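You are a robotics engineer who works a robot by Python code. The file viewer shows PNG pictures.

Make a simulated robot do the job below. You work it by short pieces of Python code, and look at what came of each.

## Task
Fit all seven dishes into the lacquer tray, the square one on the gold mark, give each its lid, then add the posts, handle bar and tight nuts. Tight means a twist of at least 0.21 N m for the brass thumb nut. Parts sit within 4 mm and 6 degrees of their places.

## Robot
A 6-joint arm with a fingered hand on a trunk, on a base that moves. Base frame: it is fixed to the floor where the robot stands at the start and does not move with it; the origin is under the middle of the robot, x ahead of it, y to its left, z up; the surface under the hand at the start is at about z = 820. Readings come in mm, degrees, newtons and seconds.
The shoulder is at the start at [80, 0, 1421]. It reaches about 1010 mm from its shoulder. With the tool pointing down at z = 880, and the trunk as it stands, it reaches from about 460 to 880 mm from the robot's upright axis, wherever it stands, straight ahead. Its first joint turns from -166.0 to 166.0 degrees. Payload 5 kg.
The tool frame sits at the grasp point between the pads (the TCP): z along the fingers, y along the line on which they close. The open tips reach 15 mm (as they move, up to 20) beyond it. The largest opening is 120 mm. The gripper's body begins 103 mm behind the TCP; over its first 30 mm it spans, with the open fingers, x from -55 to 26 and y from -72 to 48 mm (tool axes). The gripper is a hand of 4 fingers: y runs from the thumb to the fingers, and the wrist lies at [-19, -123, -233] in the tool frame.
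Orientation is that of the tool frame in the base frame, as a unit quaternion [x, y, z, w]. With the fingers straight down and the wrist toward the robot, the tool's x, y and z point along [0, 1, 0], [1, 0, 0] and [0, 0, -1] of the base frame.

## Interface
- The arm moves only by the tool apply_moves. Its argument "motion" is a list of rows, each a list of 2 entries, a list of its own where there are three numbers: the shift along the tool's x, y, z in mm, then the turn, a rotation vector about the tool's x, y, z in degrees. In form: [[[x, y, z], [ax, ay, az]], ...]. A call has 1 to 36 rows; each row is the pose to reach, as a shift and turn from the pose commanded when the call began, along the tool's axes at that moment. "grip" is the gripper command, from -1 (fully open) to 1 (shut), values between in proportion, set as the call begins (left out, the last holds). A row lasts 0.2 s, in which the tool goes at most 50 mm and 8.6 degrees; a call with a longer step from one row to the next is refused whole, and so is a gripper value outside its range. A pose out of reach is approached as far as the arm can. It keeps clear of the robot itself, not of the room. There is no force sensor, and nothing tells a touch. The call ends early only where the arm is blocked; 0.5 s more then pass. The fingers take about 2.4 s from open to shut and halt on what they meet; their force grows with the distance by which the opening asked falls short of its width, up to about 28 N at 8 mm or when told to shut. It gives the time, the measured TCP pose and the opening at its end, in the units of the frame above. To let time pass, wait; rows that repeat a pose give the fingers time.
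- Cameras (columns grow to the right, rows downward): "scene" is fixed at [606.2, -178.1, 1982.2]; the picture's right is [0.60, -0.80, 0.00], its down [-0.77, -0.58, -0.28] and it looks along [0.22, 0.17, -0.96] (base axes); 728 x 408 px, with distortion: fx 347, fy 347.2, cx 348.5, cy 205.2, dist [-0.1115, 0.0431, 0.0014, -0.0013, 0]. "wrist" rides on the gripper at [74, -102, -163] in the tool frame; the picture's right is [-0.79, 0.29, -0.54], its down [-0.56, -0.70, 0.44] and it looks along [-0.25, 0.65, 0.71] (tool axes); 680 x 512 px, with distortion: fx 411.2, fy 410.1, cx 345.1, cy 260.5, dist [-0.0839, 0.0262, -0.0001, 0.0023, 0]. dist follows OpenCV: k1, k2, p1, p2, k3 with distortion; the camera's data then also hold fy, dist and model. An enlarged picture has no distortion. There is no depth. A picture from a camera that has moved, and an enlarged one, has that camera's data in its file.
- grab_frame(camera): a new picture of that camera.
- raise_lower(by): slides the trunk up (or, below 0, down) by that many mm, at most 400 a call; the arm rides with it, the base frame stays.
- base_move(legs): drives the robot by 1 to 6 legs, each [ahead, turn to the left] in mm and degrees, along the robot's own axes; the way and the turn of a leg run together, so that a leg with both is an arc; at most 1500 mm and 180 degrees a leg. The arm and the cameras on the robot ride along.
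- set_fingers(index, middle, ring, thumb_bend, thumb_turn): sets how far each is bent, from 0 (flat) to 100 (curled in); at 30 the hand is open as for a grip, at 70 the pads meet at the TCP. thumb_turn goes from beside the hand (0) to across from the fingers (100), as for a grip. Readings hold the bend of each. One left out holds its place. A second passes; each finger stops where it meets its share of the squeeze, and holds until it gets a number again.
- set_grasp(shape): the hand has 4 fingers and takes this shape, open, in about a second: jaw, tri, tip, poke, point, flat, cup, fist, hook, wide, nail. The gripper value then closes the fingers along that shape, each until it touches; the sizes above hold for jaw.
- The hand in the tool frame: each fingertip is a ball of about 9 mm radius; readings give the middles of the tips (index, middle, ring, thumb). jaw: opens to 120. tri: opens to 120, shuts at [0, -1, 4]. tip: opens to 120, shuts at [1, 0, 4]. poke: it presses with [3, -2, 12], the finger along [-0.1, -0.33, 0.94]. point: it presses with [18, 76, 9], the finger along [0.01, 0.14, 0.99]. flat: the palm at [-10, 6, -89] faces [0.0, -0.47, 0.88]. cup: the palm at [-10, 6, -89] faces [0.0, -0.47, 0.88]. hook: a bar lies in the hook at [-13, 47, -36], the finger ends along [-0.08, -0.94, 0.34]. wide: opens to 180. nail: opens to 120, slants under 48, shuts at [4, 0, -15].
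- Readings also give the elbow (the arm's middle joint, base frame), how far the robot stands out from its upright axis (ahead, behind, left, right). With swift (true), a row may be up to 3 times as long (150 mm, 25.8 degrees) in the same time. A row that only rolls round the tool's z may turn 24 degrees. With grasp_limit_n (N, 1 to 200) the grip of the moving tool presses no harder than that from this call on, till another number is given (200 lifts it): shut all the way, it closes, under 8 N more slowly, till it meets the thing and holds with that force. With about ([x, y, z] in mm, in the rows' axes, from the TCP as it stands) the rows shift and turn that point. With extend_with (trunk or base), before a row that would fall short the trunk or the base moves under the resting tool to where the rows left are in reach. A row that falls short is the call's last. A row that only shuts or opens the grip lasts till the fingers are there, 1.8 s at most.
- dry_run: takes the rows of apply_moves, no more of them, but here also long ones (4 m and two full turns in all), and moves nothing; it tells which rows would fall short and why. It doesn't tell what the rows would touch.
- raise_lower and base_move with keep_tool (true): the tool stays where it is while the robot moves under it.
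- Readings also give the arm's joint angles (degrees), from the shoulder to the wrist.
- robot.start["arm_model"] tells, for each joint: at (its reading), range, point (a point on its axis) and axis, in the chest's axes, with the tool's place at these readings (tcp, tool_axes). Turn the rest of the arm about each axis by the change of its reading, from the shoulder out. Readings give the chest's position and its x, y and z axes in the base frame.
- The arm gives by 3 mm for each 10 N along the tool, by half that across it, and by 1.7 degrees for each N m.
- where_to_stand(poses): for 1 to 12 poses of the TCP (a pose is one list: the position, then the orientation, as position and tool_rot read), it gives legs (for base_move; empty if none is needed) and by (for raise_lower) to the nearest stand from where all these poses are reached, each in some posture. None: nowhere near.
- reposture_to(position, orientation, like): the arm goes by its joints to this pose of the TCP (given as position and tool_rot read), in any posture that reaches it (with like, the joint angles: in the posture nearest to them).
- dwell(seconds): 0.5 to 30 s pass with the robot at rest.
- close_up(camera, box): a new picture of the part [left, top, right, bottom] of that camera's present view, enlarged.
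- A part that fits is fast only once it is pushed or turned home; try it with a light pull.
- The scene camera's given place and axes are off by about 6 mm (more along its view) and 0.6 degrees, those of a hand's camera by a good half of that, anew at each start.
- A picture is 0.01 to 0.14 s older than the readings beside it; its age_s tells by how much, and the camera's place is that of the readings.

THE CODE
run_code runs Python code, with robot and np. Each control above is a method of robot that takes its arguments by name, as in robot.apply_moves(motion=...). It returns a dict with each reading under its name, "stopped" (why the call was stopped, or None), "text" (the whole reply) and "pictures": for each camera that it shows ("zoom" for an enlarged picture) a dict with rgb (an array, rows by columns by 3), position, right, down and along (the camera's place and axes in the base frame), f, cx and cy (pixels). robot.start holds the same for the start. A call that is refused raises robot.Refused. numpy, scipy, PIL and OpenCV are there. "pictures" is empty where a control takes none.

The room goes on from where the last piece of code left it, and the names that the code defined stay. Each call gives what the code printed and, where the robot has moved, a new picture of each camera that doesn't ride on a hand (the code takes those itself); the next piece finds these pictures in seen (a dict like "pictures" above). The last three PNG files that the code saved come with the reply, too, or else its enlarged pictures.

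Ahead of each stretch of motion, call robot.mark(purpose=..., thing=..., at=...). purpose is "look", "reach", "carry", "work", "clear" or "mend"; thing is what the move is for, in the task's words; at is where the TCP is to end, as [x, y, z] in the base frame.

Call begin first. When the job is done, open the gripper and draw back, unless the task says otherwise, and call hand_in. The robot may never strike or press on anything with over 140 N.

Request:
begin()

```text
The code runs in /workdir/runs/start0.
time_s: 0.0
position: [590.5, 402.8, 1051.3]
tool_rot: [0.707, 0.707, 0.0, -0.001]
width: 119.7
shape: jaw
bend: [30.0, 30.0, 30.0, 30.0, 97.0]
fingertips: [[8.3, 68.8, 4.3], [-13.9, 69.0, 4.6], [-36.6, 68.7, 0.2], [-0.2, -68.4, 2.1]]
joint angles: [-44.6, 33.2, 0.0, 95.5, -25.4, -99.5, 33.8]
elbow: [259.9, 179.1, 1101.8]
trunk travel left (down, up): [-700.0, 140.0]
robot x, y, heading: [3.7, -2.8, -0.0]
stands out: [683.0, 296.0, 493.0, 338.0]
chest position: [0.7, 0.1, 1421.5]
chest axes: [[1.0, 0.0, -0.0001], [0.0, 1.0, -0.0001], [0.0001, 0.0001, 1.0]]
at 0 s; pictures: scene
```

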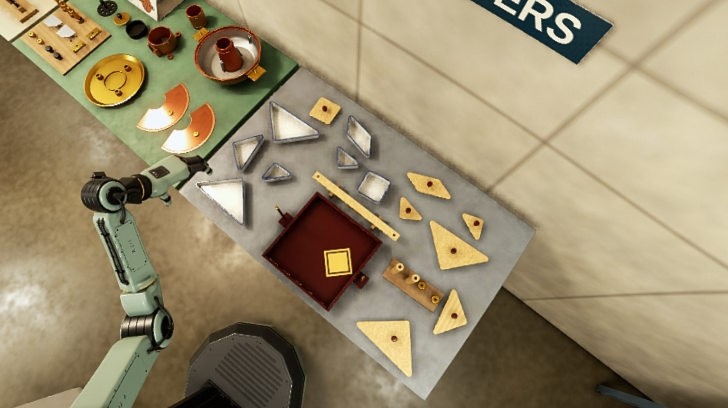

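```python
import numpy as np, cv2, json
from PIL import Image
s=robot.start
print(s.keys())
for k,v in s.items():
    if k not in('pictures',): print(k, v)
p=s['pictures']
for k,v in p.items():
    print(k,{a:(b if a!='rgb' else b.shape) for a,b in v.items()})
r=robot.close_up(camera='scene',box=[170,60,550,408])
print(r['text'])
z=r['pictures']['zoom']
print({a:(b if a!='rgb' else b.shape) for a,b in z.items()})
```

```text
dict_keys(['stopped', 'text', 'time_s', 'position', 'tool_rot', 'width', 'shape', 'bend', 'fingertips', 'joint angles', 'elbow', 'trunk travel left (down, up)', 'robot x, y, heading', 'stands out', 'chest position', 'chest axes', 'pictures', 'arm_model'])
stopped None
text time_s: 0.0
position: [590.5, 402.8, 1051.3]
tool_rot: [0.707, 0.707, 0.0, -0.001]
width: 119.7
shape: jaw
bend: [30.0, 30.0, 30.0, 30.0, 97.0]
fingertips: [[8.3, 68.8, 4.3], [-13.9, 69.0, 4.6], [-36.6, 68.7, 0.2], [-0.2, -68.4, 2.1]]
joint angles: [-44.6, 33.2, 0.0, 95.5, -25.4, -99.5, 33.8]
elbow: [259.9, 179.1, 1101.8]
trunk travel left (down, up): [-700.0, 140.0]
robot x, y, heading: [3.7, -2.8, -0.0]
stands out: [683.0, 296.0, 493.0, 338.0]
chest position: [0.7, 0.1, 1421.5]
chest axes: [[1.0, 0.0, -0.0001], [0.0, 1.0, -0.0001], [0.0001, 0.0001, 1.0]]
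time_s 0.0
position [590.5, 402.8, 1051.3]
tool_rot [0.707, 0.707, 0.0, -0.001]
width 119.7
shape jaw
bend [30.0, 30.0, 30.0, 30.0, 97.0]
fingertips [[8.3, 68.8, 4.3], [-13.9, 69.0, 4.6], [-36.6, 68.7, 0.2], [-0.2, -68.4, 2.1]]
joint angles [-44.6, 33.2, 0.0, 95.5, -25.4, -99.5, 33.8]
elbow [259.9, 179.1, 1101.8]
trunk travel left (down, up) [-700.0, 140.0]
robot x, y, heading [3.7, -2.8, -0.0]
stands out [683.0, 296.0, 493.0, 338.0]
chest position [0.7, 0.1, 1421.5]
chest axes [[1.0, 0.0, -0.0001], [0.0, 1.0, -0.0001], [0.0001, 0.0001, 1.0]]
arm_model {'at': [-44.64, 33.22, 0.0, 95.47, -25.37, -99.51, 33.78], 'range': [[-164.0, 164.0], [-66.0, 124.0], [0.0, 0.0], [2.0, 147.0], [-164.0, 164.0], [-115.0, 115.0], [-172.0, 172.0]], 'point': [[79.9, -0.2, 105.1], [79.9, -0.2, 0.1], [127.5, 46.8, -102.1], [261.7, 179.3, -319.3], [339.3, 256.0, -281.5], [467.6, 382.7, -136.9], [509.7, 382.7, -192.9]], 'axis': [[0.0001, 0.0001, -1.0], [0.7026, -0.7116, 0.0], [0.0, 0.0, 0.0], [0.7026, -0.7116, 0.0], [0.5553, 0.5483, 0.6253], [0.4442, -0.8312, 0.3343], [0.6017, 0.0003, -0.7987]], 'slides': [False, False, False, False, False, False, False], 'tcp': [590.5, 402.2, -370.0], 'tool_axes': [[-0.0001, 1.0, 0.0003], [1.0, 0.0001, -0.0002], [-0.0002, 0.0003, -1.0]]}
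scene {'position': array([ 606.2, -178.1, 1982.2]), 'right': array([ 0.6002, -0.7999,  0.    ]), 'down': array([-0.7677, -0.576 , -0.2809]), 'along': array([ 0.2247,  0.1686, -0.9597]), 'f': 347.0, 'cx': 348.5, 'cy': 205.2, 'fy': 347.2, 'dist': array([-0.1115,  0.0431,  0.0014, -0.0013,  0.    ]), 'model': 'radial', 'age_s': 0.088, 'rgb': (408, 728, 3)}
wrist {'position': array([ 488.6,  476.6, 1213.4]), 'right': array([ 0.2886, -0.7896,  0.5414]), 'down': array([-0.7009, -0.5595, -0.4423]), 'along': array([ 0.6522, -0.2518, -0.715 ]), 'f': 411.2, 'cx': 345.1, 'cy': 260.5, 'fy': 410.1, 'dist': array([-0.0839,  0.0262, -0.0001,  0.0023,  0.    ]), 'model': 'radial', 'age_s': 0.091, 'rgb': (512, 680, 3)}
1.11 times; it has an f, cx and cy of its own
{'position': array([ 606.2, -178.1, 1982.2]), 'right': array([ 0.6002, -0.7999,  0.    ]), 'down': array([-0.7677, -0.576 , -0.2809]), 'along': array([ 0.2247,  0.1686, -0.9597]), 'f': 384.5, 'cx': 349.1, 'cy': 170.0, 'age_s': 0.088, 'rgb': (409, 728, 3)}
at 0 s; pictures: 002_zoom.png
```

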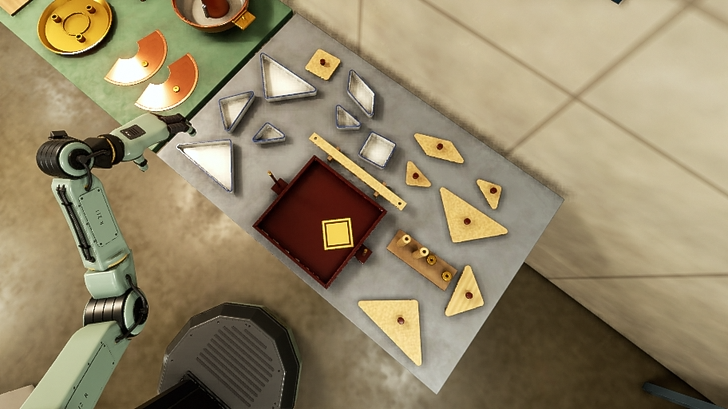

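```python
def zoom(box,cam='scene',name=None):
    r=robot.close_up(camera=cam,box=box)
    z=r['pictures']['zoom']
    if name: Image.fromarray(z['rgb']).save(name)
    return z
Z={}
Z['tray']=zoom([250,165,430,320],name='a.png')
Z['board']=zoom([370,245,460,320],name='b.png')
Z['dish']=zoom([185,90,400,230],name='c.png')
```

```text
at 0 s; pictures: a.png, b.png, c.png
```

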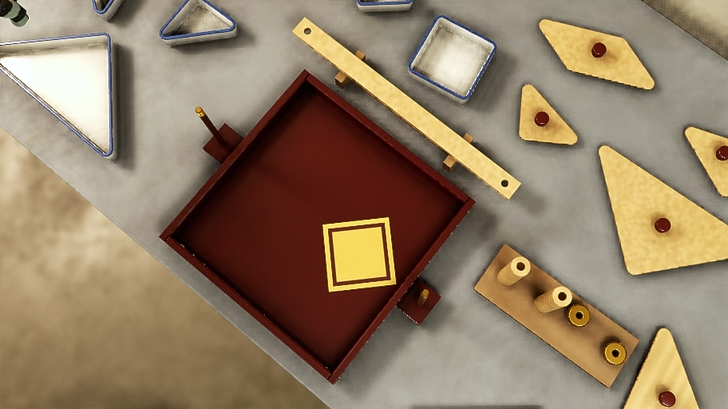

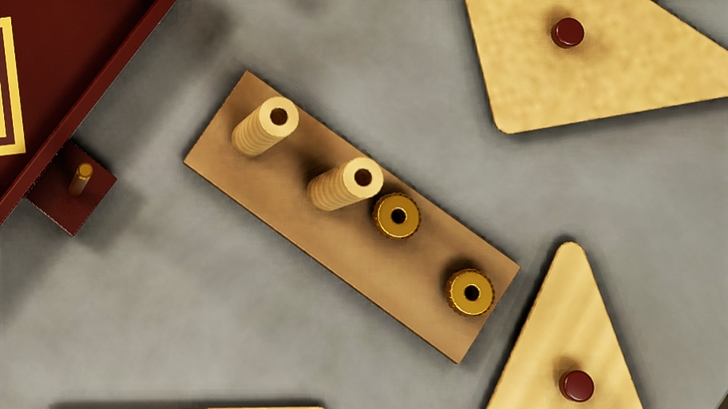

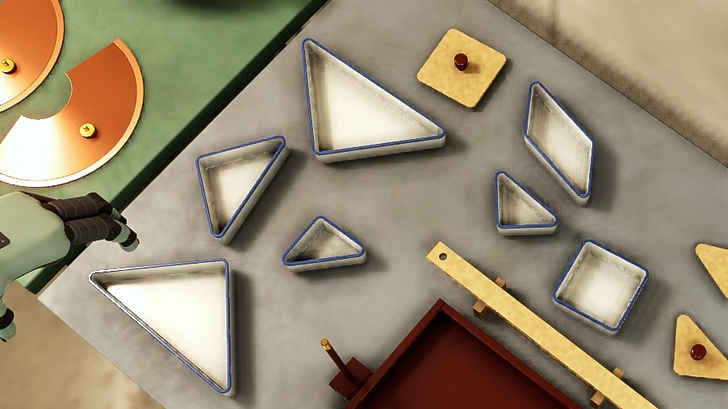

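```python
from scipy.spatial.transform import Rotation as Rot
def camR(c): return np.array([c['right'],c['down'],c['along']],float)
def proj(c,P):
    P=np.atleast_2d(np.asarray(P,float))
    R=camR(c)
    q=(P-np.asarray(c['position']))@R.T
    x=q[:,0]/q[:,2]; y=q[:,1]/q[:,2]
    if 'dist' in c and c['dist'] is not None:
        k1,k2,p1,p2,k3=c['dist']
        r2=x*x+y*y; rad=1+k1*r2+k2*r2**2+k3*r2**3
        x,y=x*rad+2*p1*x*y+p2*(r2+2*x*x), y*rad+p1*(r2+2*y*y)+2*p2*x*y
    return np.stack([c['f']*x+c['cx'],c.get('fy',c['f'])*y+c['cy']],1)
def ray(c,uv):
    uv=np.atleast_2d(np.asarray(uv,float))
    x=(uv[:,0]-c['cx'])/c['f']; y=(uv[:,1]-c['cy'])/c.get('fy',c['f'])
    if 'dist' in c and c['dist'] is not None:
        k1,k2,p1,p2,k3=c['dist']; x0,y0=x.copy(),y.copy()
        for _ in range(30):
            r2=x*x+y*y; rad=1+k1*r2+k2*r2**2+k3*r2**3
            x=(x0-(2*p1*x*y+p2*(r2+2*x*x)))/rad; y=(y0-(p1*(r2+2*y*y)+2*p2*x*y))/rad
    d=np.stack([x,y,np.ones_like(x)],1)@camR(c)
    return d/np.linalg.norm(d,axis=1,keepdims=True)
def unproj(c,uv,z):
    d=ray(c,uv); o=np.asarray(c['position'],float)
    t=(z-o[2])/d[:,2]
    return o+d*t[:,None]
def ortho(c,z,x0,x1,y0,y1,s=1.0):
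    # image: up=+x, left=+y
    H=int((x1-x0)*s);W=int((y1-y0)*s)
    X=x1-(np.arange(H)+.5)/s; Y=y1-(np.arange(W)+.5)/s
    XX,YY=np.meshgrid(X,Y,indexing='ij')
    P=np.stack([XX.ravel(),YY.ravel(),np.full(XX.size,z)],1)
    uv=proj(c,P).astype(np.float32)
    im=cv2.remap(c['rgb'],uv[:,0].reshape(H,W),uv[:,1].reshape(H,W),cv2.INTER_CUBIC)
    return im
def grid(im,x0,x1,y0,y1,s,step=50):
    im=im.copy()
    for x in range(int(np.ceil(x0/step))*step,int(x1)+1,step):
        r=int((x1-x)*s); cv2.line(im,(0,r),(8,r),(0,255,255),1); cv2.putText(im,str(x),(10,r+4),0,0.35,(0,255,255),1)
    for y in range(int(np.ceil(y0/step))*step,int(y1)+1,step):
        cc=int((y1-y)*s); cv2.line(im,(cc,0),(cc,8),(0,255,255),1); cv2.putText(im,str(y),(cc-12,20),0,0.35,(0,255,255),1)
    return im
def save(im,n): Image.fromarray(im).save(n)
S0=robot.start['pictures']['scene']; W0=robot.start['pictures']['wrist']
save(W0['rgb'],'a.png')
im=ortho(S0,820,380,1150,-620,560,1.0)
save(grid(im,380,1150,-620,560,1.0),'b.png')
```

```text
at 0 s; pictures: a.png, b.png
```

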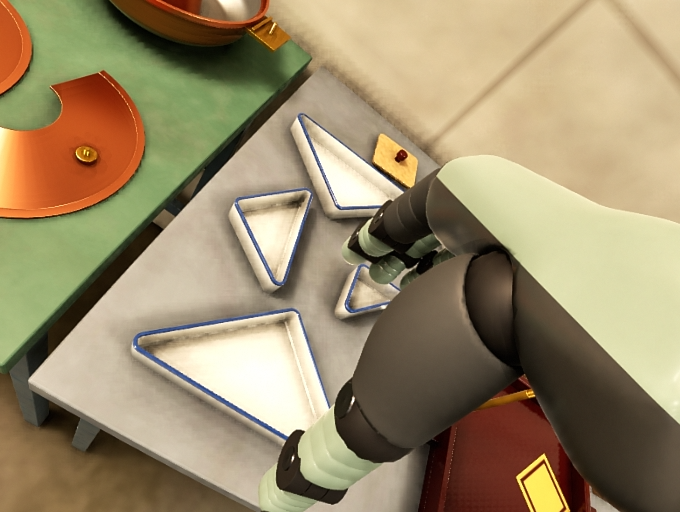

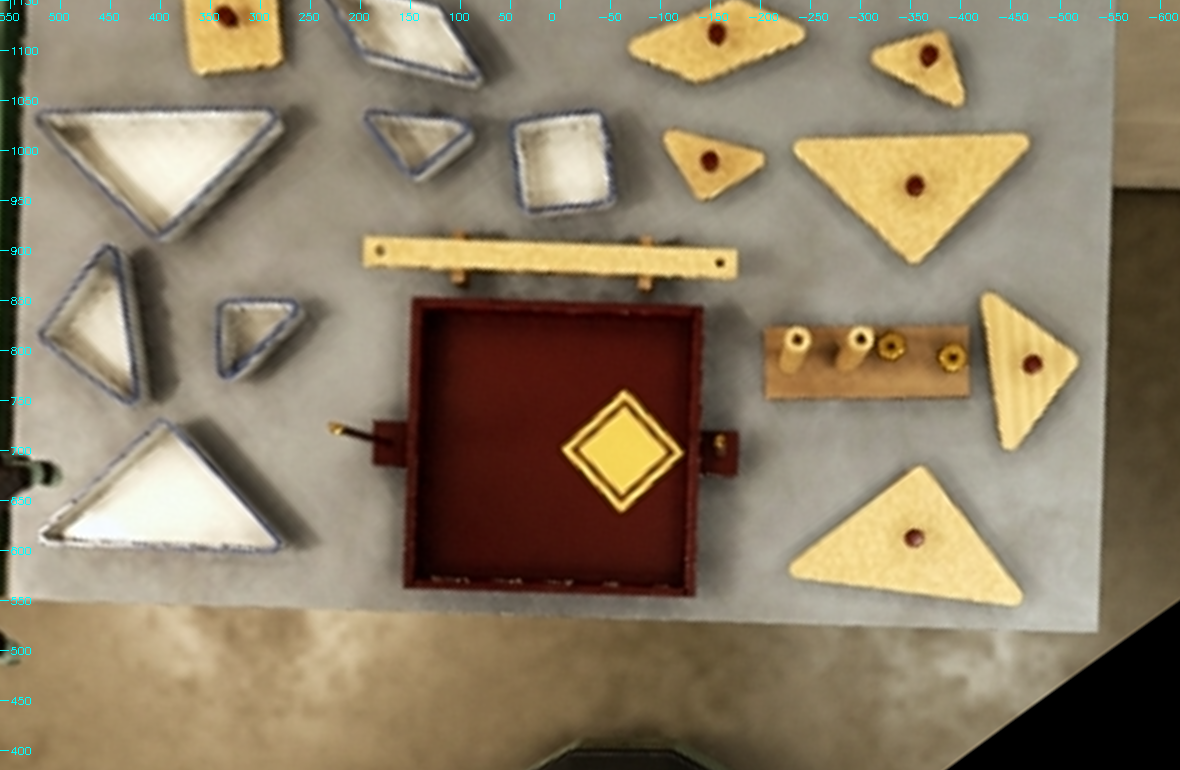

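```python
def hires(box,cam='scene',mag=5.5):
    # returns virtual pinhole picture covering box (in raw px)
    W,H=(728,408) if cam=='scene' else (680,512)
    tw,th=W/mag,H/mag
    l,t,r,b=box
    nx=max(1,int(np.ceil((r-l-tw)/(tw*0.85)))+1); ny=max(1,int(np.ceil((b-t-th)/(th*0.85)))+1)
    xs=np.linspace(l,r-tw,nx) if nx>1 else [max(0,min(W-tw,(l+r-tw)/2))]
    ys=np.linspace(t,b-th,ny) if ny>1 else [max(0,min(H-th,(t+b-th)/2))]
    tiles=[]
    for y in ys:
        for x in xs:
            tiles.append(robot.close_up(camera=cam,box=[float(x),float(y),float(x+tw),float(y+th)])['pictures']['zoom'])
    f=np.median([z['f'] for z in tiles])
    ex=[];
    for z in tiles:
        h,w=z['rgb'].shape[:2]
        ex.append([(-z['cx'])/z['f'],(-z['cy'])/z['f'],(w-1-z['cx'])/z['f'],(h-1-z['cy'])/z['f']])
    ex=np.array(ex); x0,y0=ex[:,0].min(),ex[:,1].min(); x1,y1=ex[:,2].max(),ex[:,3].max()
    Wn=int((x1-x0)*f);Hn=int((y1-y0)*f)
    cx=-x0*f; cy=-y0*f
    acc=np.zeros((Hn,Wn,3),np.float32); wt=np.zeros((Hn,Wn),np.float32)
    for z in tiles:
        h,w=z['rgb'].shape[:2]; k=f/z['f']
        M=np.array([[k,0,cx-k*z['cx']],[0,k,cy-k*z['cy']]])
        wx=np.minimum(np.arange(w),np.arange(w)[::-1]); wy=np.minimum(np.arange(h),np.arange(h)[::-1])
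        m=np.clip(np.minimum.outer(wy,wx)-1,0,30).astype(np.float32)
        acc+=cv2.warpAffine(z['rgb'].astype(np.float32),M,(Wn,Hn),flags=cv2.INTER_CUBIC,borderMode=cv2.BORDER_REPLICATE)*cv2.warpAffine(m,M,(Wn,Hn))[...,None]
        wt+=cv2.warpAffine(m,M,(Wn,Hn))
    im=np.clip(acc/np.maximum(wt,1e-6)[...,None],0,255).astype(np.uint8)
    c={k:tiles[0][k] for k in('position','right','down','along')}
    c.update(f=f,cx=cx,cy=cy,rgb=im)
    return c
import time
t=time.time()
H0=hires([170,60,545,405])
print(time.time()-t,H0['rgb'].shape,H0['f'])
im=ortho(H0,820,500,1250,-600,600,1.3)
save(grid(im,500,1250,-600,600,1.3),'b.png')
save(H0['rgb'],'a.png')
```

```text
33.633063316345215 (1905, 2105, 3) 1812.6
at 0 s; pictures: b.png
```

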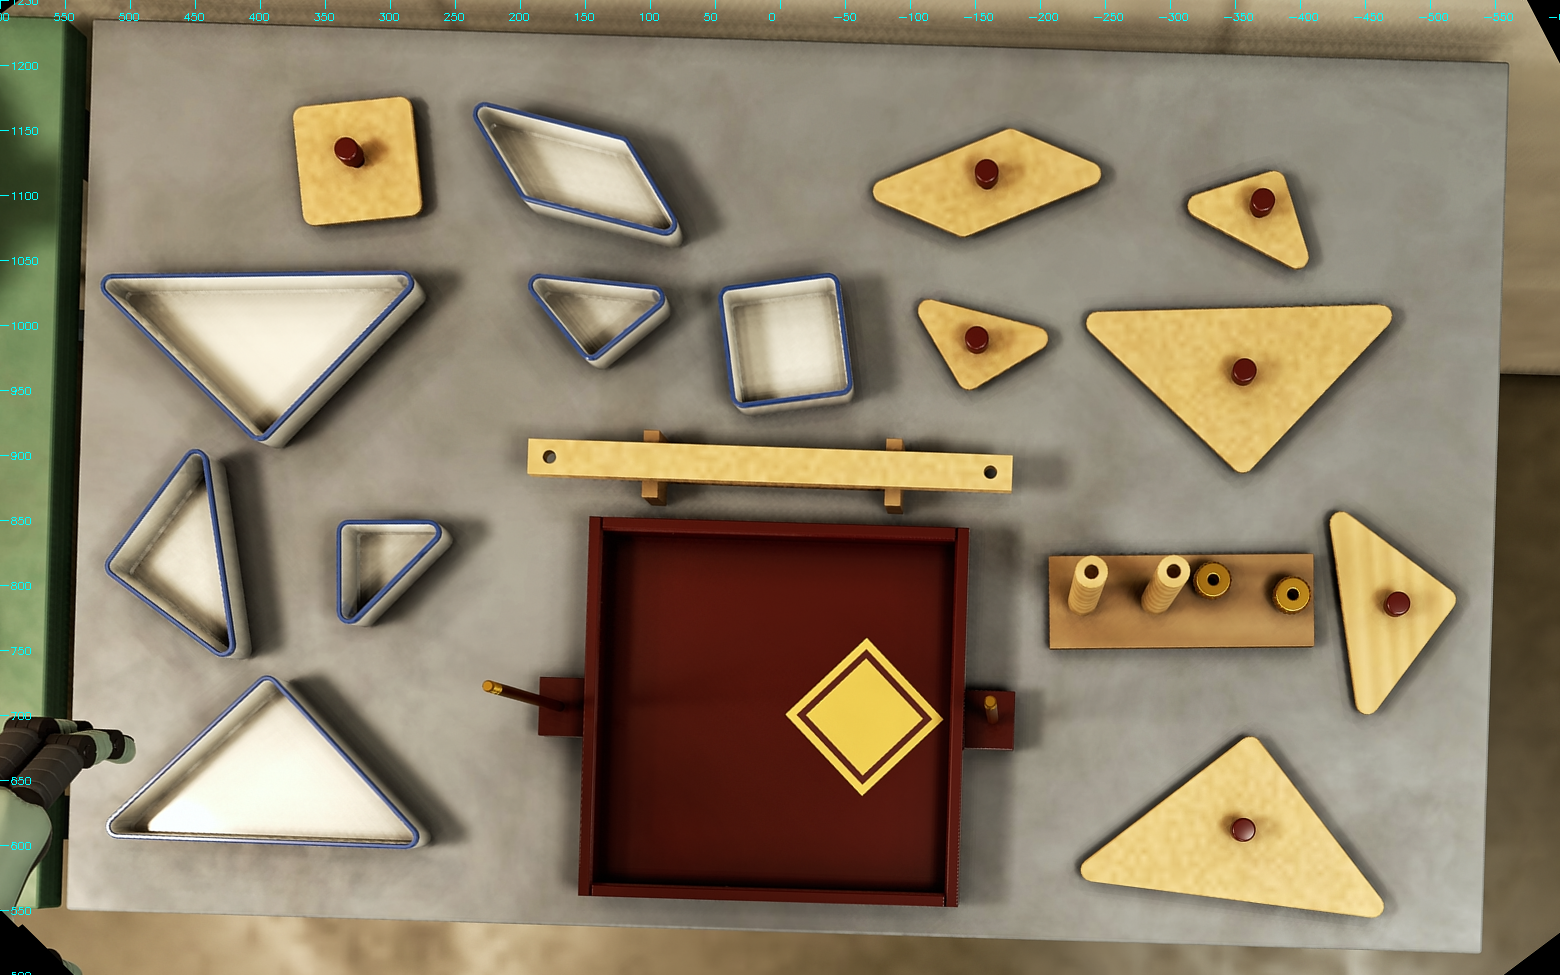

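```python
import os
print(os.getcwd())
HW0=hires([100,90,440,450],cam='wrist',mag=3.0)
print(HW0['rgb'].shape,HW0['f'])
save(HW0['rgb'],'a.png')
im=ortho(H0,820,530,950,-220,260,3)
save(grid(im,530,950,-220,260,3),'b.png')
z=zoom([400,350,680,512],cam='wrist',name='c.png')
```

```text
/workdir/runs/start0
(1093, 1025, 3) 1191.05
at 0 s; pictures: a.png, b.png, c.png
```

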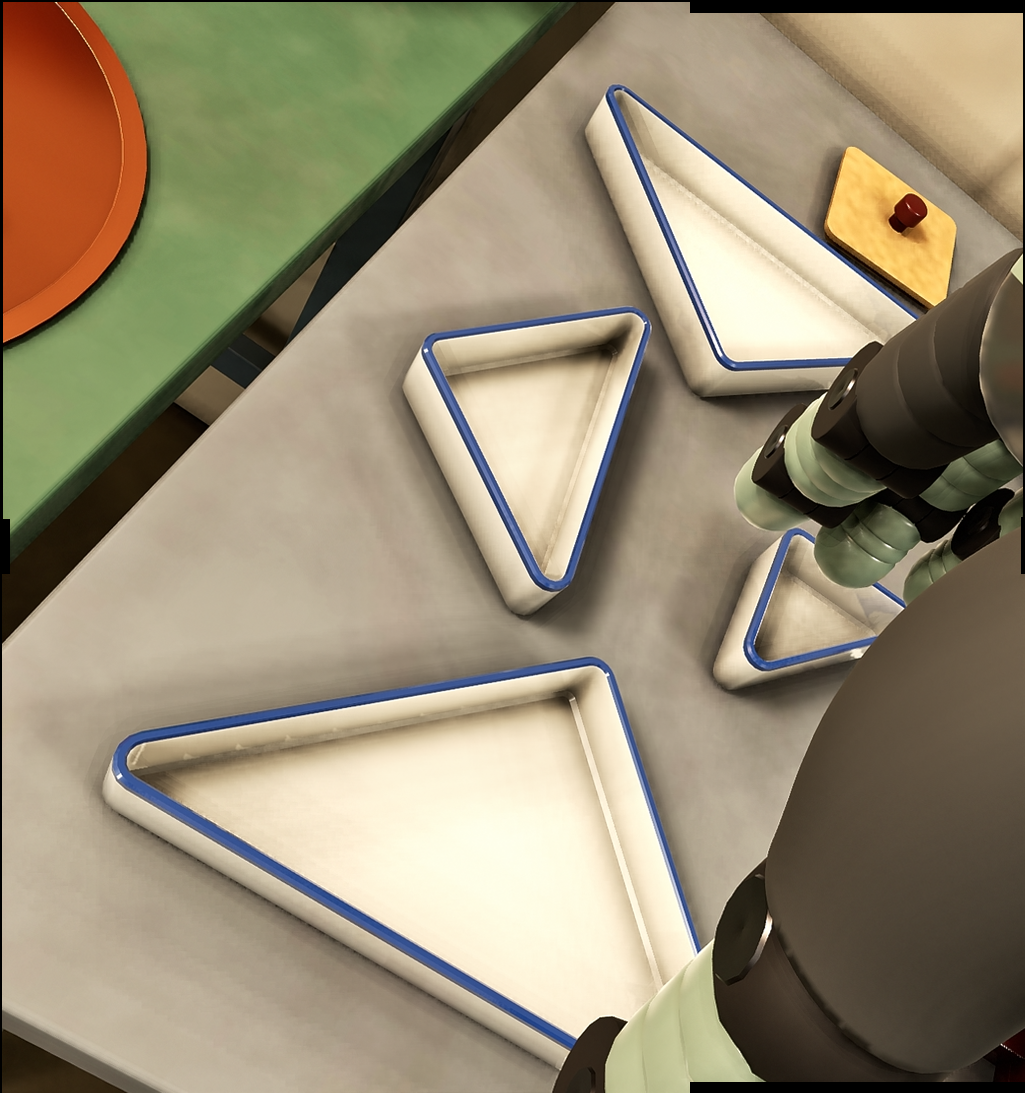

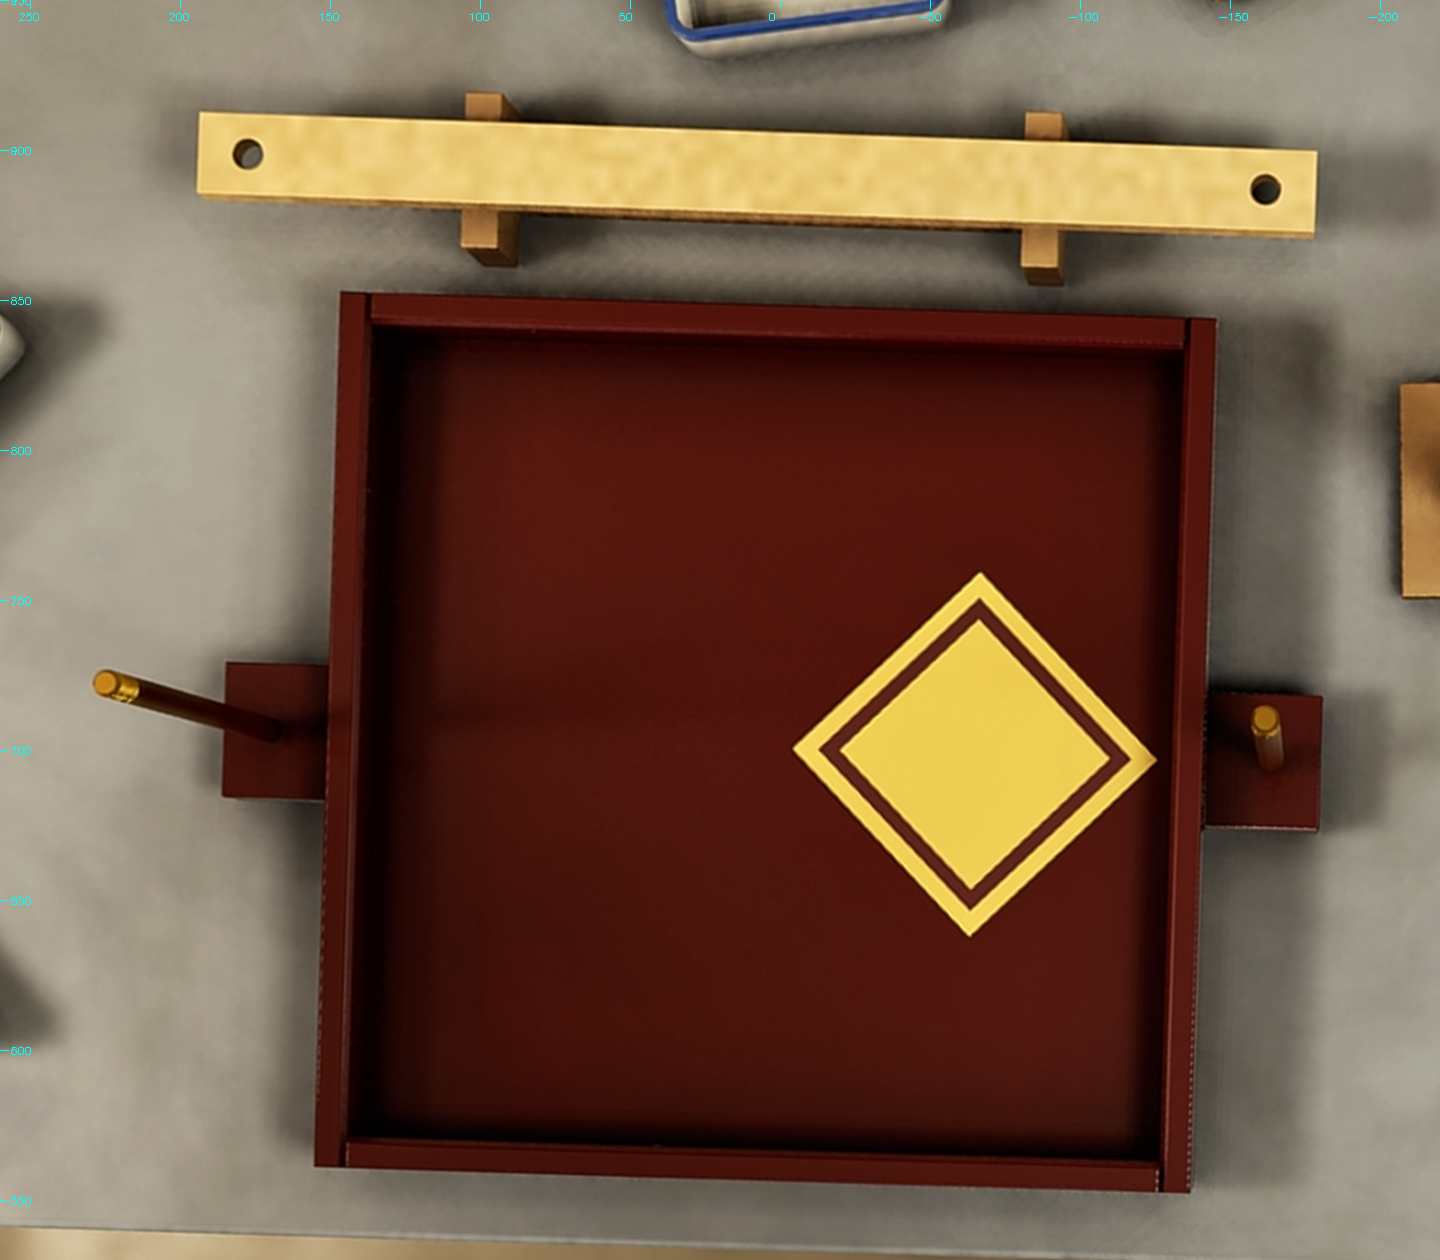

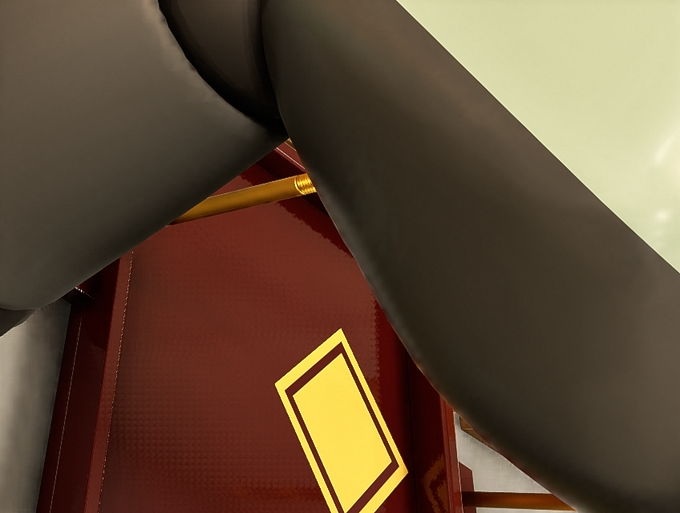

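```python
z1=zoom([220,170,330,300],cam='wrist',name='a.png')
im=ortho(H0,820,640,880,40,240,5)
g=(255*(im/255.)**0.45).astype(np.uint8)
save(grid(g,640,880,40,240,5,10),'b.png')
z2=zoom([70,130,230,230],name='c.png')
```

```text
at 0 s; pictures: a.png, b.png, c.png
```

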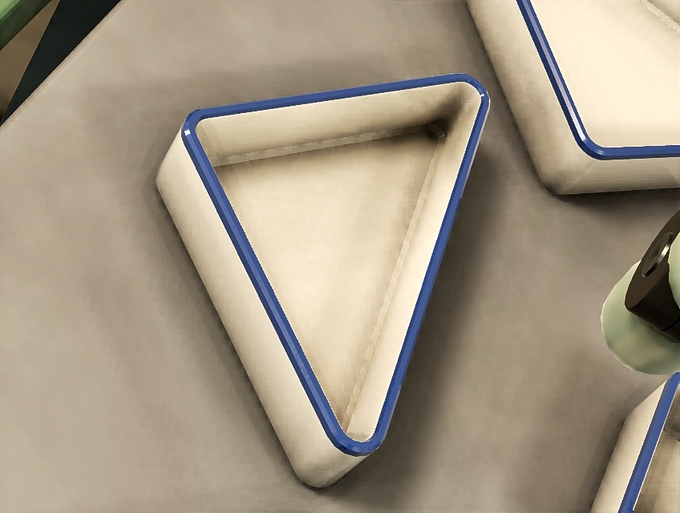

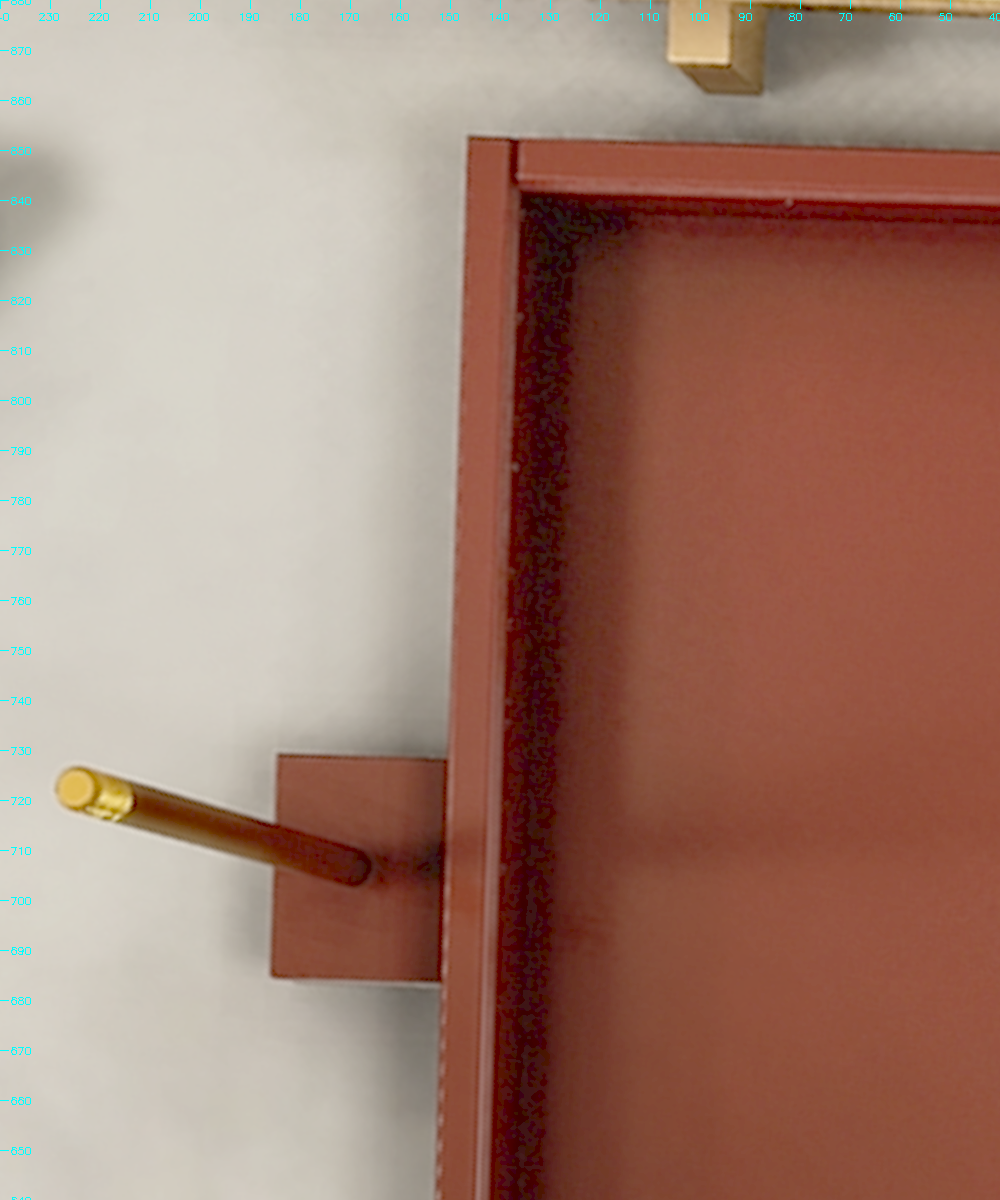

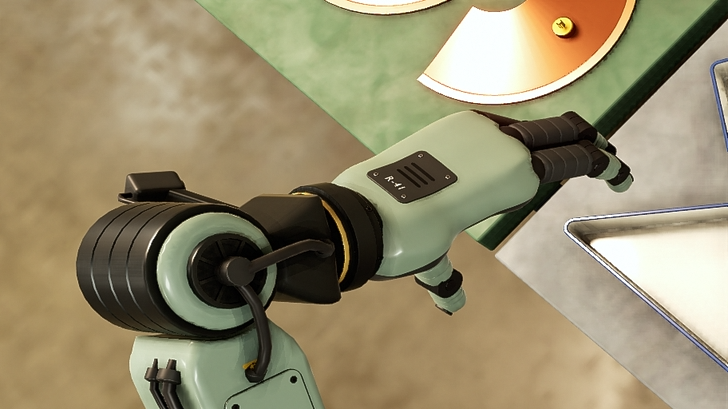

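```python
def blueness(rgb):
    r=rgb.astype(np.float32)
    return (r[...,2]-r[...,0])/(r[...,2]+r[...,0]+20)
def bluepts(c,thr=0.12):
    b=blueness(c['rgb']); ys,xs=np.nonzero(b>thr)
    return np.stack([xs,ys],1).astype(float)
def fitpoly(c,V,z,band=7,iters=4,pts=None,ret=False):
    # V approx sharp vertices (n,2) on plane z ; returns refined vertices
    if pts is None: pts=bluepts(c)
    P=unproj(c,pts,z)[:,:2]
    V=np.array(V,float); n=len(V)
    for it in range(iters):
        L=[];info=[]
        for i in range(n):
            a,b=V[i],V[(i+1)%n]; d=b-a; l=np.linalg.norm(d); d/=l; nn=np.array([-d[1],d[0]])
            t=(P-a)@d; e=(P-a)@nn
            m=(t>18)&(t<l-18)&(abs(e)<(band if it<2 else 4.5))
            if m.sum()<30: L.append((nn,nn@a)); info.append((0,0)); continue
            A=np.polyfit(t[m],e[m],1)
            a2=a+nn*A[1]; d2=d+nn*A[0]; d2/=np.linalg.norm(d2); n2=np.array([-d2[1],d2[0]])
            L.append((n2,n2@a2)); info.append((int(m.sum()),round(float(np.std(e[m]-np.polyval(A,t[m]))*12**.5),2)))
        V=np.array([np.linalg.solve([L[i-1][0],L[i][0]],[L[i-1][1],L[i][1]]) for i in range(n)])
    return (V,info) if ret else V
def px2w(pts,x1=1250,y1=600,s=1.3): 
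    pts=np.array(pts,float); return np.stack([x1-pts[:,1]/s,y1-pts[:,0]/s],1)
rough={'bigA':[(268,674),(95,836),(432,846)],'bigB':[(262,443),(425,272),(90,277)],'med':[(104,566),(238,668),(203,440)],
'smA':[(339,523),(339,636),(452,522)],'smB':[(592,362),(675,291),(518,276)],'sq':[(721,290),(735,406),(851,391),(837,275)],'par':[(467,100),(524,198),(684,238),(627,137)]}
bp=bluepts(H0)
V820={}
for k,v in rough.items():
    V,info=fitpoly(H0,px2w(v),820,pts=bp,ret=True); V820[k]=V
    print(k,V.round(1).tolist(),[round(np.linalg.norm(V[i]-V[i-1]),1) for i in range(len(V))],info)
def tri(cs,uvs):
    A=np.zeros((3,3));b=np.zeros(3)
    rs=[]
    for c,uv in zip(cs,uvs):
        d=ray(c,uv)[0];o=np.array(c['position'],float);M=np.eye(3)-np.outer(d,d);A+=M;b+=M@o;rs.append((M,o))
    X=np.linalg.solve(A,b)
    return X,[float(np.linalg.norm(M@(X-o))) for M,o in rs]
def at_z(c,Pxy,z0,z1):
    P=np.c_[Pxy,np.full(len(Pxy),z0)]
    return unproj(c,proj(c,P),z1)[:,:2]
bw=bluepts(HW0)
for k in ['bigA','bigB','med','smA']:
    V0=at_z(H0,V820[k],820,858)
    V,info=fitpoly(HW0,V0,858,band=14,pts=bw,ret=True)
    print(k,info,(V-V0).round(1).tolist())
    for i in range(3):
        X,e=tri([H0,HW0],[proj(H0,[*V0[i],858]),proj(HW0,[*V[i],858])]); print('  ',X.round(1),np.round(e,1))
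# table corner
print(tri([H0,W0],[proj(H0,[*px2w([(68,908)])[0],820]),[29,382]]))
print(tri([H0,W0],[proj(H0,[*px2w([(93,20)])[0],820]),[319,68]]))
```

```text
bigA [[732.3, 394.0], [605.1, 526.1], [598.1, 269.2]] [np.float64(183.2), np.float64(183.4), np.float64(257.0)] [(225, 2.1), (558, 2.8), (992, 3.18)]
bigB [[909.0, 400.6], [1040.5, 272.7], [1037.4, 532.1]] [np.float64(183.8), np.float64(183.4), np.float64(259.4)] [(1094, 4.13), (1165, 3.1), (815, 3.23)]
med [[812.9, 520.7], [736.3, 418.2], [915.0, 444.6]] [np.float64(127.4), np.float64(127.9), np.float64(180.7)] [(569, 3.27), (1199, 4.62), (481, 2.93)]
smA [[848.4, 339.5], [761.7, 339.2], [848.6, 250.8]] [np.float64(88.8), np.float64(86.8), np.float64(124.0)] [(338, 3.38), (754, 4.4), (350, 3.39)]
smB [[971.4, 146.6], [1027.1, 78.5], [1039.7, 202.4]] [np.float64(88.1), np.float64(88.0), np.float64(124.5)] [(394, 3.92), (523, 3.13), (341, 3.44)]
sq [[1027.5, 47.0], [937.4, 35.4], [948.7, -55.0], [1039.4, -43.3]] [np.float64(91.0), np.float64(90.8), np.float64(91.1), np.float64(91.5)] [(402, 3.63), (411, 3.53), (381, 3.3), (388, 3.53)]
par [[1174.0, 243.1], [1097.8, 197.6], [1066.6, 72.3], [1143.2, 118.3]] [np.float64(128.6), np.float64(88.8), np.float64(129.1), np.float64(89.3)] [(306, 3.36), (607, 3.55), (349, 3.55), (495, 3.1)]
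bigA [(4119, 3.16), (5954, 3.19), (1477, 2.43)] [[-10.5, 5.4], [-2.7, 1.0], [-4.0, 8.3]]
   [727.3 379.  847. ] [2.6 2.6]
   [604.4 504.9 854.3] [0.9 0.9]
   [597.6 257.9 849.2] [0.7 0.7]
bigB [(0, 0), (0, 0), (0, 0)] [[111.9, -118.7], [0.1, -9.6], [7.0, -588.1]]
   [868.7 326.2 959.7] [5.6 5.6]
   [1021.9  253.2  863.7] [3.1 3.1]
   [ 820.2  270.9 1112.6] [114.8 114.8]
med [(2310, 4.61), (1933, 3.14), (1000, 2.78)] [[-14.5, 0.4], [-10.5, 4.6], [-19.3, 4.0]]
   [806.  501.8 845.6] [3.8 3.8]
   [731.2 402.5 847.1] [2.6 2.6]
   [906.4 428.6 843.3] [3.8 3.8]
smA [(1093, 4.28), (820, 5.51), (0, 0)] [[-0.0, 8.7], [-13.5, 7.5], [-0.0, 3.3]]
   [843.9 327.6 851.7] [2.6 2.6]
   [755.6 325.8 845.2] [3.3 3.3]
   [841.9 238.3 855.7] [0.9 0.9]
(array([549.85276876, 541.73404994, 827.78387779]), [2.2822498398448885, 2.2822498398446216])
(array([1241.73512536,  533.64959382,  799.47027289]), [6.631864212438214, 6.631864212438214])
at 0 s; pictures: none, as the robot has not moved
```

```python
from scipy.optimize import least_squares
AM=robot.start['arm_model']
JI=[0,1,3,4,5,6]
AX=np.array(AM['axis'])[JI]; AX/=np.linalg.norm(AX,axis=1,keepdims=True); PT=np.array(AM['point'])[JI]; Q0=np.array(AM['at'])[JI]; RG=np.array(AM['range'])[JI]
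TCP0=np.array(AM['tcp']); TA0=np.array(AM['tool_axes']).T
def rod(a,th):
    K=np.array([[0,-a[2],a[1]],[a[2],0,-a[0]],[-a[1],a[0],0]]); return np.eye(3)+np.sin(th)*K+(1-np.cos(th))*K@K
def fk(q,full=False):
    R=np.eye(3);t=np.zeros(3);pts=[];axs=[]
    for i in range(6):
        pts.append(R@PT[i]+t); axs.append(R@AX[i])
        Ri=rod(AX[i],np.radians(q[i]-Q0[i])); t=t+R@(PT[i]-Ri@PT[i]); R=R@Ri
    if full: return R@TCP0+t,R@TA0,np.array(pts),np.array(axs)
    return R@TCP0+t,R@TA0
def ik(p,R,q0,it=60):
    q=np.array(q0,float)
    for _ in range(it):
        pp,RR,pts,axs=fk(q,True)
        e=np.r_[p-pp,300*Rot.from_matrix(R@RR.T).as_rotvec()]
        if np.linalg.norm(e)<0.05: break
        J=np.r_[np.cross(axs,pp-pts).T,300*axs.T]
        dq=np.degrees(np.linalg.solve(J.T@J+25*np.eye(6),J.T@e)); m=np.abs(dq).max()
        if m>15: dq*=15/m
        q=np.clip(q+dq,RG[:,0],RG[:,1])
    return q,np.linalg.norm(e)
def Rdown(yaw,pitch=0,roll=0):
    # yaw: direction of tool y (deg from +x). pitch about tool x, roll about tool y
    R0=np.array([[0,1,0],[1,0,0],[0,0,-1.]])
    return Rot.from_euler('z',yaw,degrees=True).as_matrix()@R0@Rot.from_euler('x',pitch,degrees=True).as_matrix()@Rot.from_euler('y',roll,degrees=True).as_matrix()
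def yawrange(P,bx,cz,by=0):
    p=np.array(P,float)-[bx,by,cz]
    az=np.degrees(np.arctan2(p[1],p[0]-80))
    q,e=ik(p,Rdown(az),[-az,40,80,0,-80,0],200)
    if e>1: return None
    out=[]
    for sg in(-1,1):
        qq=q.copy(); last=az
        for d in range(5,185,5):
            qq,e=ik(p,Rdown(az+sg*d),qq)
            if e>1: break
            last=az+sg*d
        out.append(round(last))
    return out,q.round(0).tolist()
print(fk(Q0))
for cz in (1560,1420,1300,1200):
    print('chest',cz)
    for r in (350,400,450,500,550,600,650,700,750,800,850,900,940):
        print('  ',r,yawrange([r,0,845],0,cz))
```

```text
(array([ 590.5,  402.2, -370. ]), array([[-1.e-04,  1.e+00, -2.e-04],
       [ 1.e+00,  1.e-04,  3.e-04],
       [ 3.e-04, -2.e-04, -1.e+00]]))
chest 1560
   350 ([-130, 135], [7.0, -31.0, 108.0, 7.0, -41.0, -11.0])
   400 ([-135, 145], [6.0, -24.0, 105.0, 5.0, -44.0, -8.0])
   450 ([-165, 170], [4.0, -17.0, 100.0, 4.0, -46.0, -6.0])
   500 ([-165, 170], [4.0, -10.0, 94.0, 3.0, -47.0, -5.0])
   550 ([-150, 135], [3.0, -4.0, 88.0, 3.0, -47.0, -4.0])
   600 ([-120, 100], [3.0, 4.0, 80.0, 2.0, -46.0, -4.0])
   650 ([-95, 75], [2.0, 11.0, 70.0, 2.0, -44.0, -4.0])
   700 ([-70, 55], [2.0, 20.0, 58.0, 2.0, -40.0, -3.0])
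   750 ([-45, 25], [2.0, 31.0, 40.0, 2.0, -33.0, -3.0])
   800 None
   850 None
   900 None
   940 None
chest 1420
   350 ([-80, 80], [7.0, -34.0, 133.0, 5.0, -63.0, -8.0])
   400 ([-85, 85], [6.0, -26.0, 129.0, 4.0, -67.0, -6.0])
   450 ([-85, 90], [4.0, -18.0, 124.0, 3.0, -69.0, -5.0])
   500 ([-90, 95], [4.0, -11.0, 118.0, 2.0, -71.0, -4.0])
   550 ([-95, 105], [3.0, -4.0, 111.0, 2.0, -71.0, -3.0])
   600 ([-105, 125], [3.0, 3.0, 104.0, 2.0, -70.0, -3.0])
   650 ([-145, 130], [2.0, 10.0, 95.0, 2.0, -68.0, -3.0])
   700 ([-115, 95], [2.0, 17.0, 85.0, 1.0, -65.0, -2.0])
   750 ([-90, 75], [2.0, 25.0, 74.0, 1.0, -61.0, -2.0])
   800 ([-70, 50], [2.0, 33.0, 59.0, 1.0, -56.0, -2.0])
   850 ([-40, 20], [2.0, 45.0, 38.0, 1.0, -46.0, -2.0])
   900 None
   940 None
chest 1300
   350 None
   400 ([-55, 55], [6.0, -19.0, 146.0, 3.0, -91.0, -4.0])
   450 ([-60, 60], [4.0, -11.0, 140.0, 3.0, -92.0, -3.0])
   500 ([-65, 65], [4.0, -4.0, 133.0, 2.0, -93.0, -3.0])
   550 ([-70, 70], [3.0, 3.0, 126.0, 2.0, -92.0, -2.0])
   600 ([-75, 80], [3.0, 9.0, 118.0, 2.0, -90.0, -2.0])
   650 ([-85, 90], [2.0, 15.0, 109.0, 1.0, -87.0, -2.0])
   700 ([-95, 125], [2.0, 22.0, 99.0, 1.0, -84.0, -2.0])
   750 ([-115, 95], [2.0, 28.0, 89.0, 1.0, -80.0, -2.0])
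   800 ([-90, 75], [2.0, 35.0, 76.0, 1.0, -74.0, -2.0])
   850 ([-70, 50], [2.0, 44.0, 61.0, 1.0, -67.0, -2.0])
   900 ([-40, 20], [2.0, 55.0, 38.0, 1.0, -56.0, -2.0])
   940 None
chest 1200
   350 None
   400 None
   450 None
   500 ([-20, 20], [4.0, 8.0, 142.0, 2.0, -113.0, -2.0])
   550 ([-35, 35], [3.0, 13.0, 134.0, 2.0, -110.0, -2.0])
   600 ([-45, 50], [3.0, 19.0, 125.0, 2.0, -107.0, -2.0])
   650 ([-55, 65], [2.0, 24.0, 116.0, 2.0, -103.0, -2.0])
   700 ([-70, 80], [2.0, 29.0, 106.0, 1.0, -98.0, -2.0])
   750 ([-85, 110], [2.0, 35.0, 96.0, 1.0, -93.0, -2.0])
   800 ([-100, 85], [2.0, 41.0, 84.0, 1.0, -88.0, -2.0])
   850 ([-80, 60], [2.0, 48.0, 70.0, 1.0, -80.0, -2.0])
   900 ([-55, 35], [2.0, 57.0, 51.0, 1.0, -71.0, -2.0])
   940 ([-25, 5], [1.0, 70.0, 23.0, 1.0, -56.0, -2.0])
at 0 s; pictures: none, as the robot has not moved
```

```python
from scipy.ndimage import map_coordinates, gaussian_filter, gaussian_filter1d
def corr(c,e):
    R=camR(c); U,_,Vt=np.linalg.svd(R); R=U@Vt
    c2=dict(c); c2['position']=np.array(c['position'],float)+R.T@e[:3]
    R2=Rot.from_rotvec(np.radians(e[3:6])).as_matrix()@R
    c2['right'],c2['down'],c2['along']=R2
    return c2
# tangram pieces in tray units (u right, v away); side = 4 units
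TAN={'bigB':[(-2,-2),(0,0),(-2,2)],'bigA':[(-2,-2),(2,-2),(0,0)],'smA':[(2,-2),(2,0),(1,-1)],'med':[(2,0),(2,2),(0,2)],
'smB':[(0,0),(1,1),(-1,1)],'par':[(-1,1),(1,1),(0,2),(-2,2)],'sq':[(0,0),(1,-1),(2,0),(1,1)]}
def tanpoly(k,L):
    uv=np.array(TAN[k],float)*L/4
    V=np.stack([uv[:,1],-uv[:,0]],1)  # tray frame x,y
    c=V.mean(0)
    return V-c,c
def inset(V,d):
    n=len(V);Ls=[]
    for i in range(n):
        t=V[(i+1)%n]-V[i]; t=t/np.linalg.norm(t); nn=np.array([-t[1],t[0]]); Ls.append((nn,nn@V[i]+d))
    return np.array([np.linalg.solve([Ls[i-1][0],Ls[i][0]],[Ls[i-1][1],Ls[i][1]]) for i in range(n)])
def R2(a): a=np.radians(a); return np.array([[np.cos(a),-np.sin(a)],[np.sin(a),np.cos(a)]])
def place(V,pose,z): return np.c_[V@R2(pose[2]).T+np.array(pose[:2]),np.full(len(V),z)]
def fit2d(Vm,Vo):
    best=None
    for rev in (1,-1):
      for s in range(len(Vo)):
        W=np.roll(Vo[::rev],s,0); a=Vm-Vm.mean(0); b=W-W.mean(0)
        th=np.degrees(np.arctan2((a[:,0]*b[:,1]-a[:,1]*b[:,0]).sum(),(a*b).sum()))
        t=W.mean(0)-R2(th)@Vm.mean(0); e=np.abs(Vm@R2(th).T+t-W).max()
        if best is None or e+abs(th)*1e-4<best[0]: best=(e+abs(th)*1e-4,[t[0],t[1],th])
    return best
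def sample(img,uv):
    return map_coordinates(img,[uv[...,1],uv[...,0]],order=1,mode='constant',cval=np.nan)
def edge_profiles(c,img,A,B,margin,step,half,ns=None):
    l=np.linalg.norm(B-A); ts=np.arange(margin,l-margin+1e-6,step)/l
    if len(ts)==0: return None
    P=A+ts[:,None]*(B-A)
    q=(P-np.asarray(c['position']))@camR(c).T
    uv=proj(c,P); uv2=proj(c,P+(B-A)/l); d=uv2-uv; d/=np.linalg.norm(d,axis=1,keepdims=True)
    nrm=np.stack([-d[:,1],d[:,0]],1); sc=c['f']/q[:,2]
    s=np.linspace(-half,half,ns or int(half*10)+1)
    G=uv[:,None,:]+nrm[:,None,:]*(s[None,:,None]*sc[:,None,None])
    prof=sample(img,G)
    prof[(q[:,2]<20)|(np.hypot(q[:,0],q[:,1])>1.3*q[:,2])]=np.nan
    return P,uv,nrm,sc,s,prof
def bluescore(c):
    if '_blue' not in c:
        r=c['rgb'].astype(np.float32); c['_blue']=r[...,2]-r[...,0]
    return c['_blue']
def find_ridge(c,A,B,half=6,margin=14,step=3,img=None,thr=25):
    o=edge_profiles(c,bluescore(c) if img is None else img,A,B,margin,step,half+3)
    if o is None: return np.zeros((0,2))
    P,uv,nrm,sc,s,prof=o; out=[]
    for i,p in enumerate(prof):
        if np.isnan(p).any(): continue
        ps=gaussian_filter1d(p,3)-2.0*np.abs(s); ps[np.abs(s)>half]=-999; j=ps.argmax()
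        pk=p[max(0,j-5):j+6].max()
        if pk<thr: continue
        lev=(pk-25)/2
        if p[j]<lev: continue
        a=j
        while a>0 and p[a]>lev: a-=1
        b=j
        while b<len(p)-1 and p[b]>lev: b+=1
        if p[a]>lev or p[b]>lev: continue
        sa=s[a]+(s[1]-s[0])*(lev-p[a])/(p[a+1]-p[a]); sb=s[b]-(s[1]-s[0])*(lev-p[b])/(p[b-1]-p[b])
        if not 1.8<sb-sa<5.8: continue
        out.append(uv[i]+nrm[i]*sc[i]*(sa+sb)/2)
    return np.array(out).reshape(-1,2)
def find_step(c,img,A,B,inward,half=4,margin=6,step=3,thr=15):
    # score img is high on the inward side (3D direction)
    o=edge_profiles(c,img,A,B,margin,step,half+2)
    if o is None: return np.zeros((0,2))
    P,uv,nrm,sc,s,prof=o; out=[]
    sg=np.sign(((proj(c,P+inward)-uv)*nrm).sum(1))
    for i,p in enumerate(prof):
        if np.isnan(p).any(): continue
        g=gaussian_filter1d(p,2.5,order=1)*sg[i]; g2=g*np.exp(-(s/half)**2*0.5); g2[np.abs(s)>half]=0; j=g2.argmax()
        if j<8 or j>len(s)-9: continue
        if (p[j+7]-p[j-7])*sg[i]<thr: continue
        den=g[j-1]-2*g[j]+g[j+1]; dj=np.clip(0.5*(g[j-1]-g[j+1])/den,-1,1) if den<0 else 0
        out.append(uv[i]+nrm[i]*sc[i]*(s[j]+dj*(s[1]-s[0])))
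    return np.array(out).reshape(-1,2)
def camrays(c,uv): return ray(c,uv)@np.linalg.inv(camR(c)) if len(uv) else np.zeros((0,3))
def line_res(c,A,B,dcam):
    o=np.asarray(c['position']); n=np.cross(A-o,B-o); n/=np.linalg.norm(n)
    return (dcam@(camR(c)@n))*np.linalg.norm((A+B)/2-o)
DP={}
for k in V820:
    Vm=inset(tanpoly(k,262.5)[0],2.1); e,pose=fit2d(Vm,at_z(H0,V820[k],820,852)); DP[k]=pose; print(k,round(e,2),np.round(pose,1))
im=ortho(H0,820,530,950,-220,260,3)
z=zoom([410,400,520,512],cam='wrist'); g=(255*(z['rgb']/255.)**0.5).astype(np.uint8); save(g,'a.png'); ZT=z
z=zoom([95,320,215,410],cam='wrist',name='b.png')
z=zoom([245,240,315,300],cam='wrist',name='c.png')
```

```text
bigA 1.26 [643.7 380.7  -1.6]
bigB 0.14 [985.4 385.9 -89.3]
med 0.22 [815.6 443.2 143.3]
smA 0.71 [813.4 296.2 -45.2]
smB 0.06 [1002.   133.7   -5.8]
sq 0.2 [977.8  -8.8 -37.7]
par 0.26 [1106.3  148.6  -14. ]
at 0 s; pictures: a.png, b.png, c.png
```

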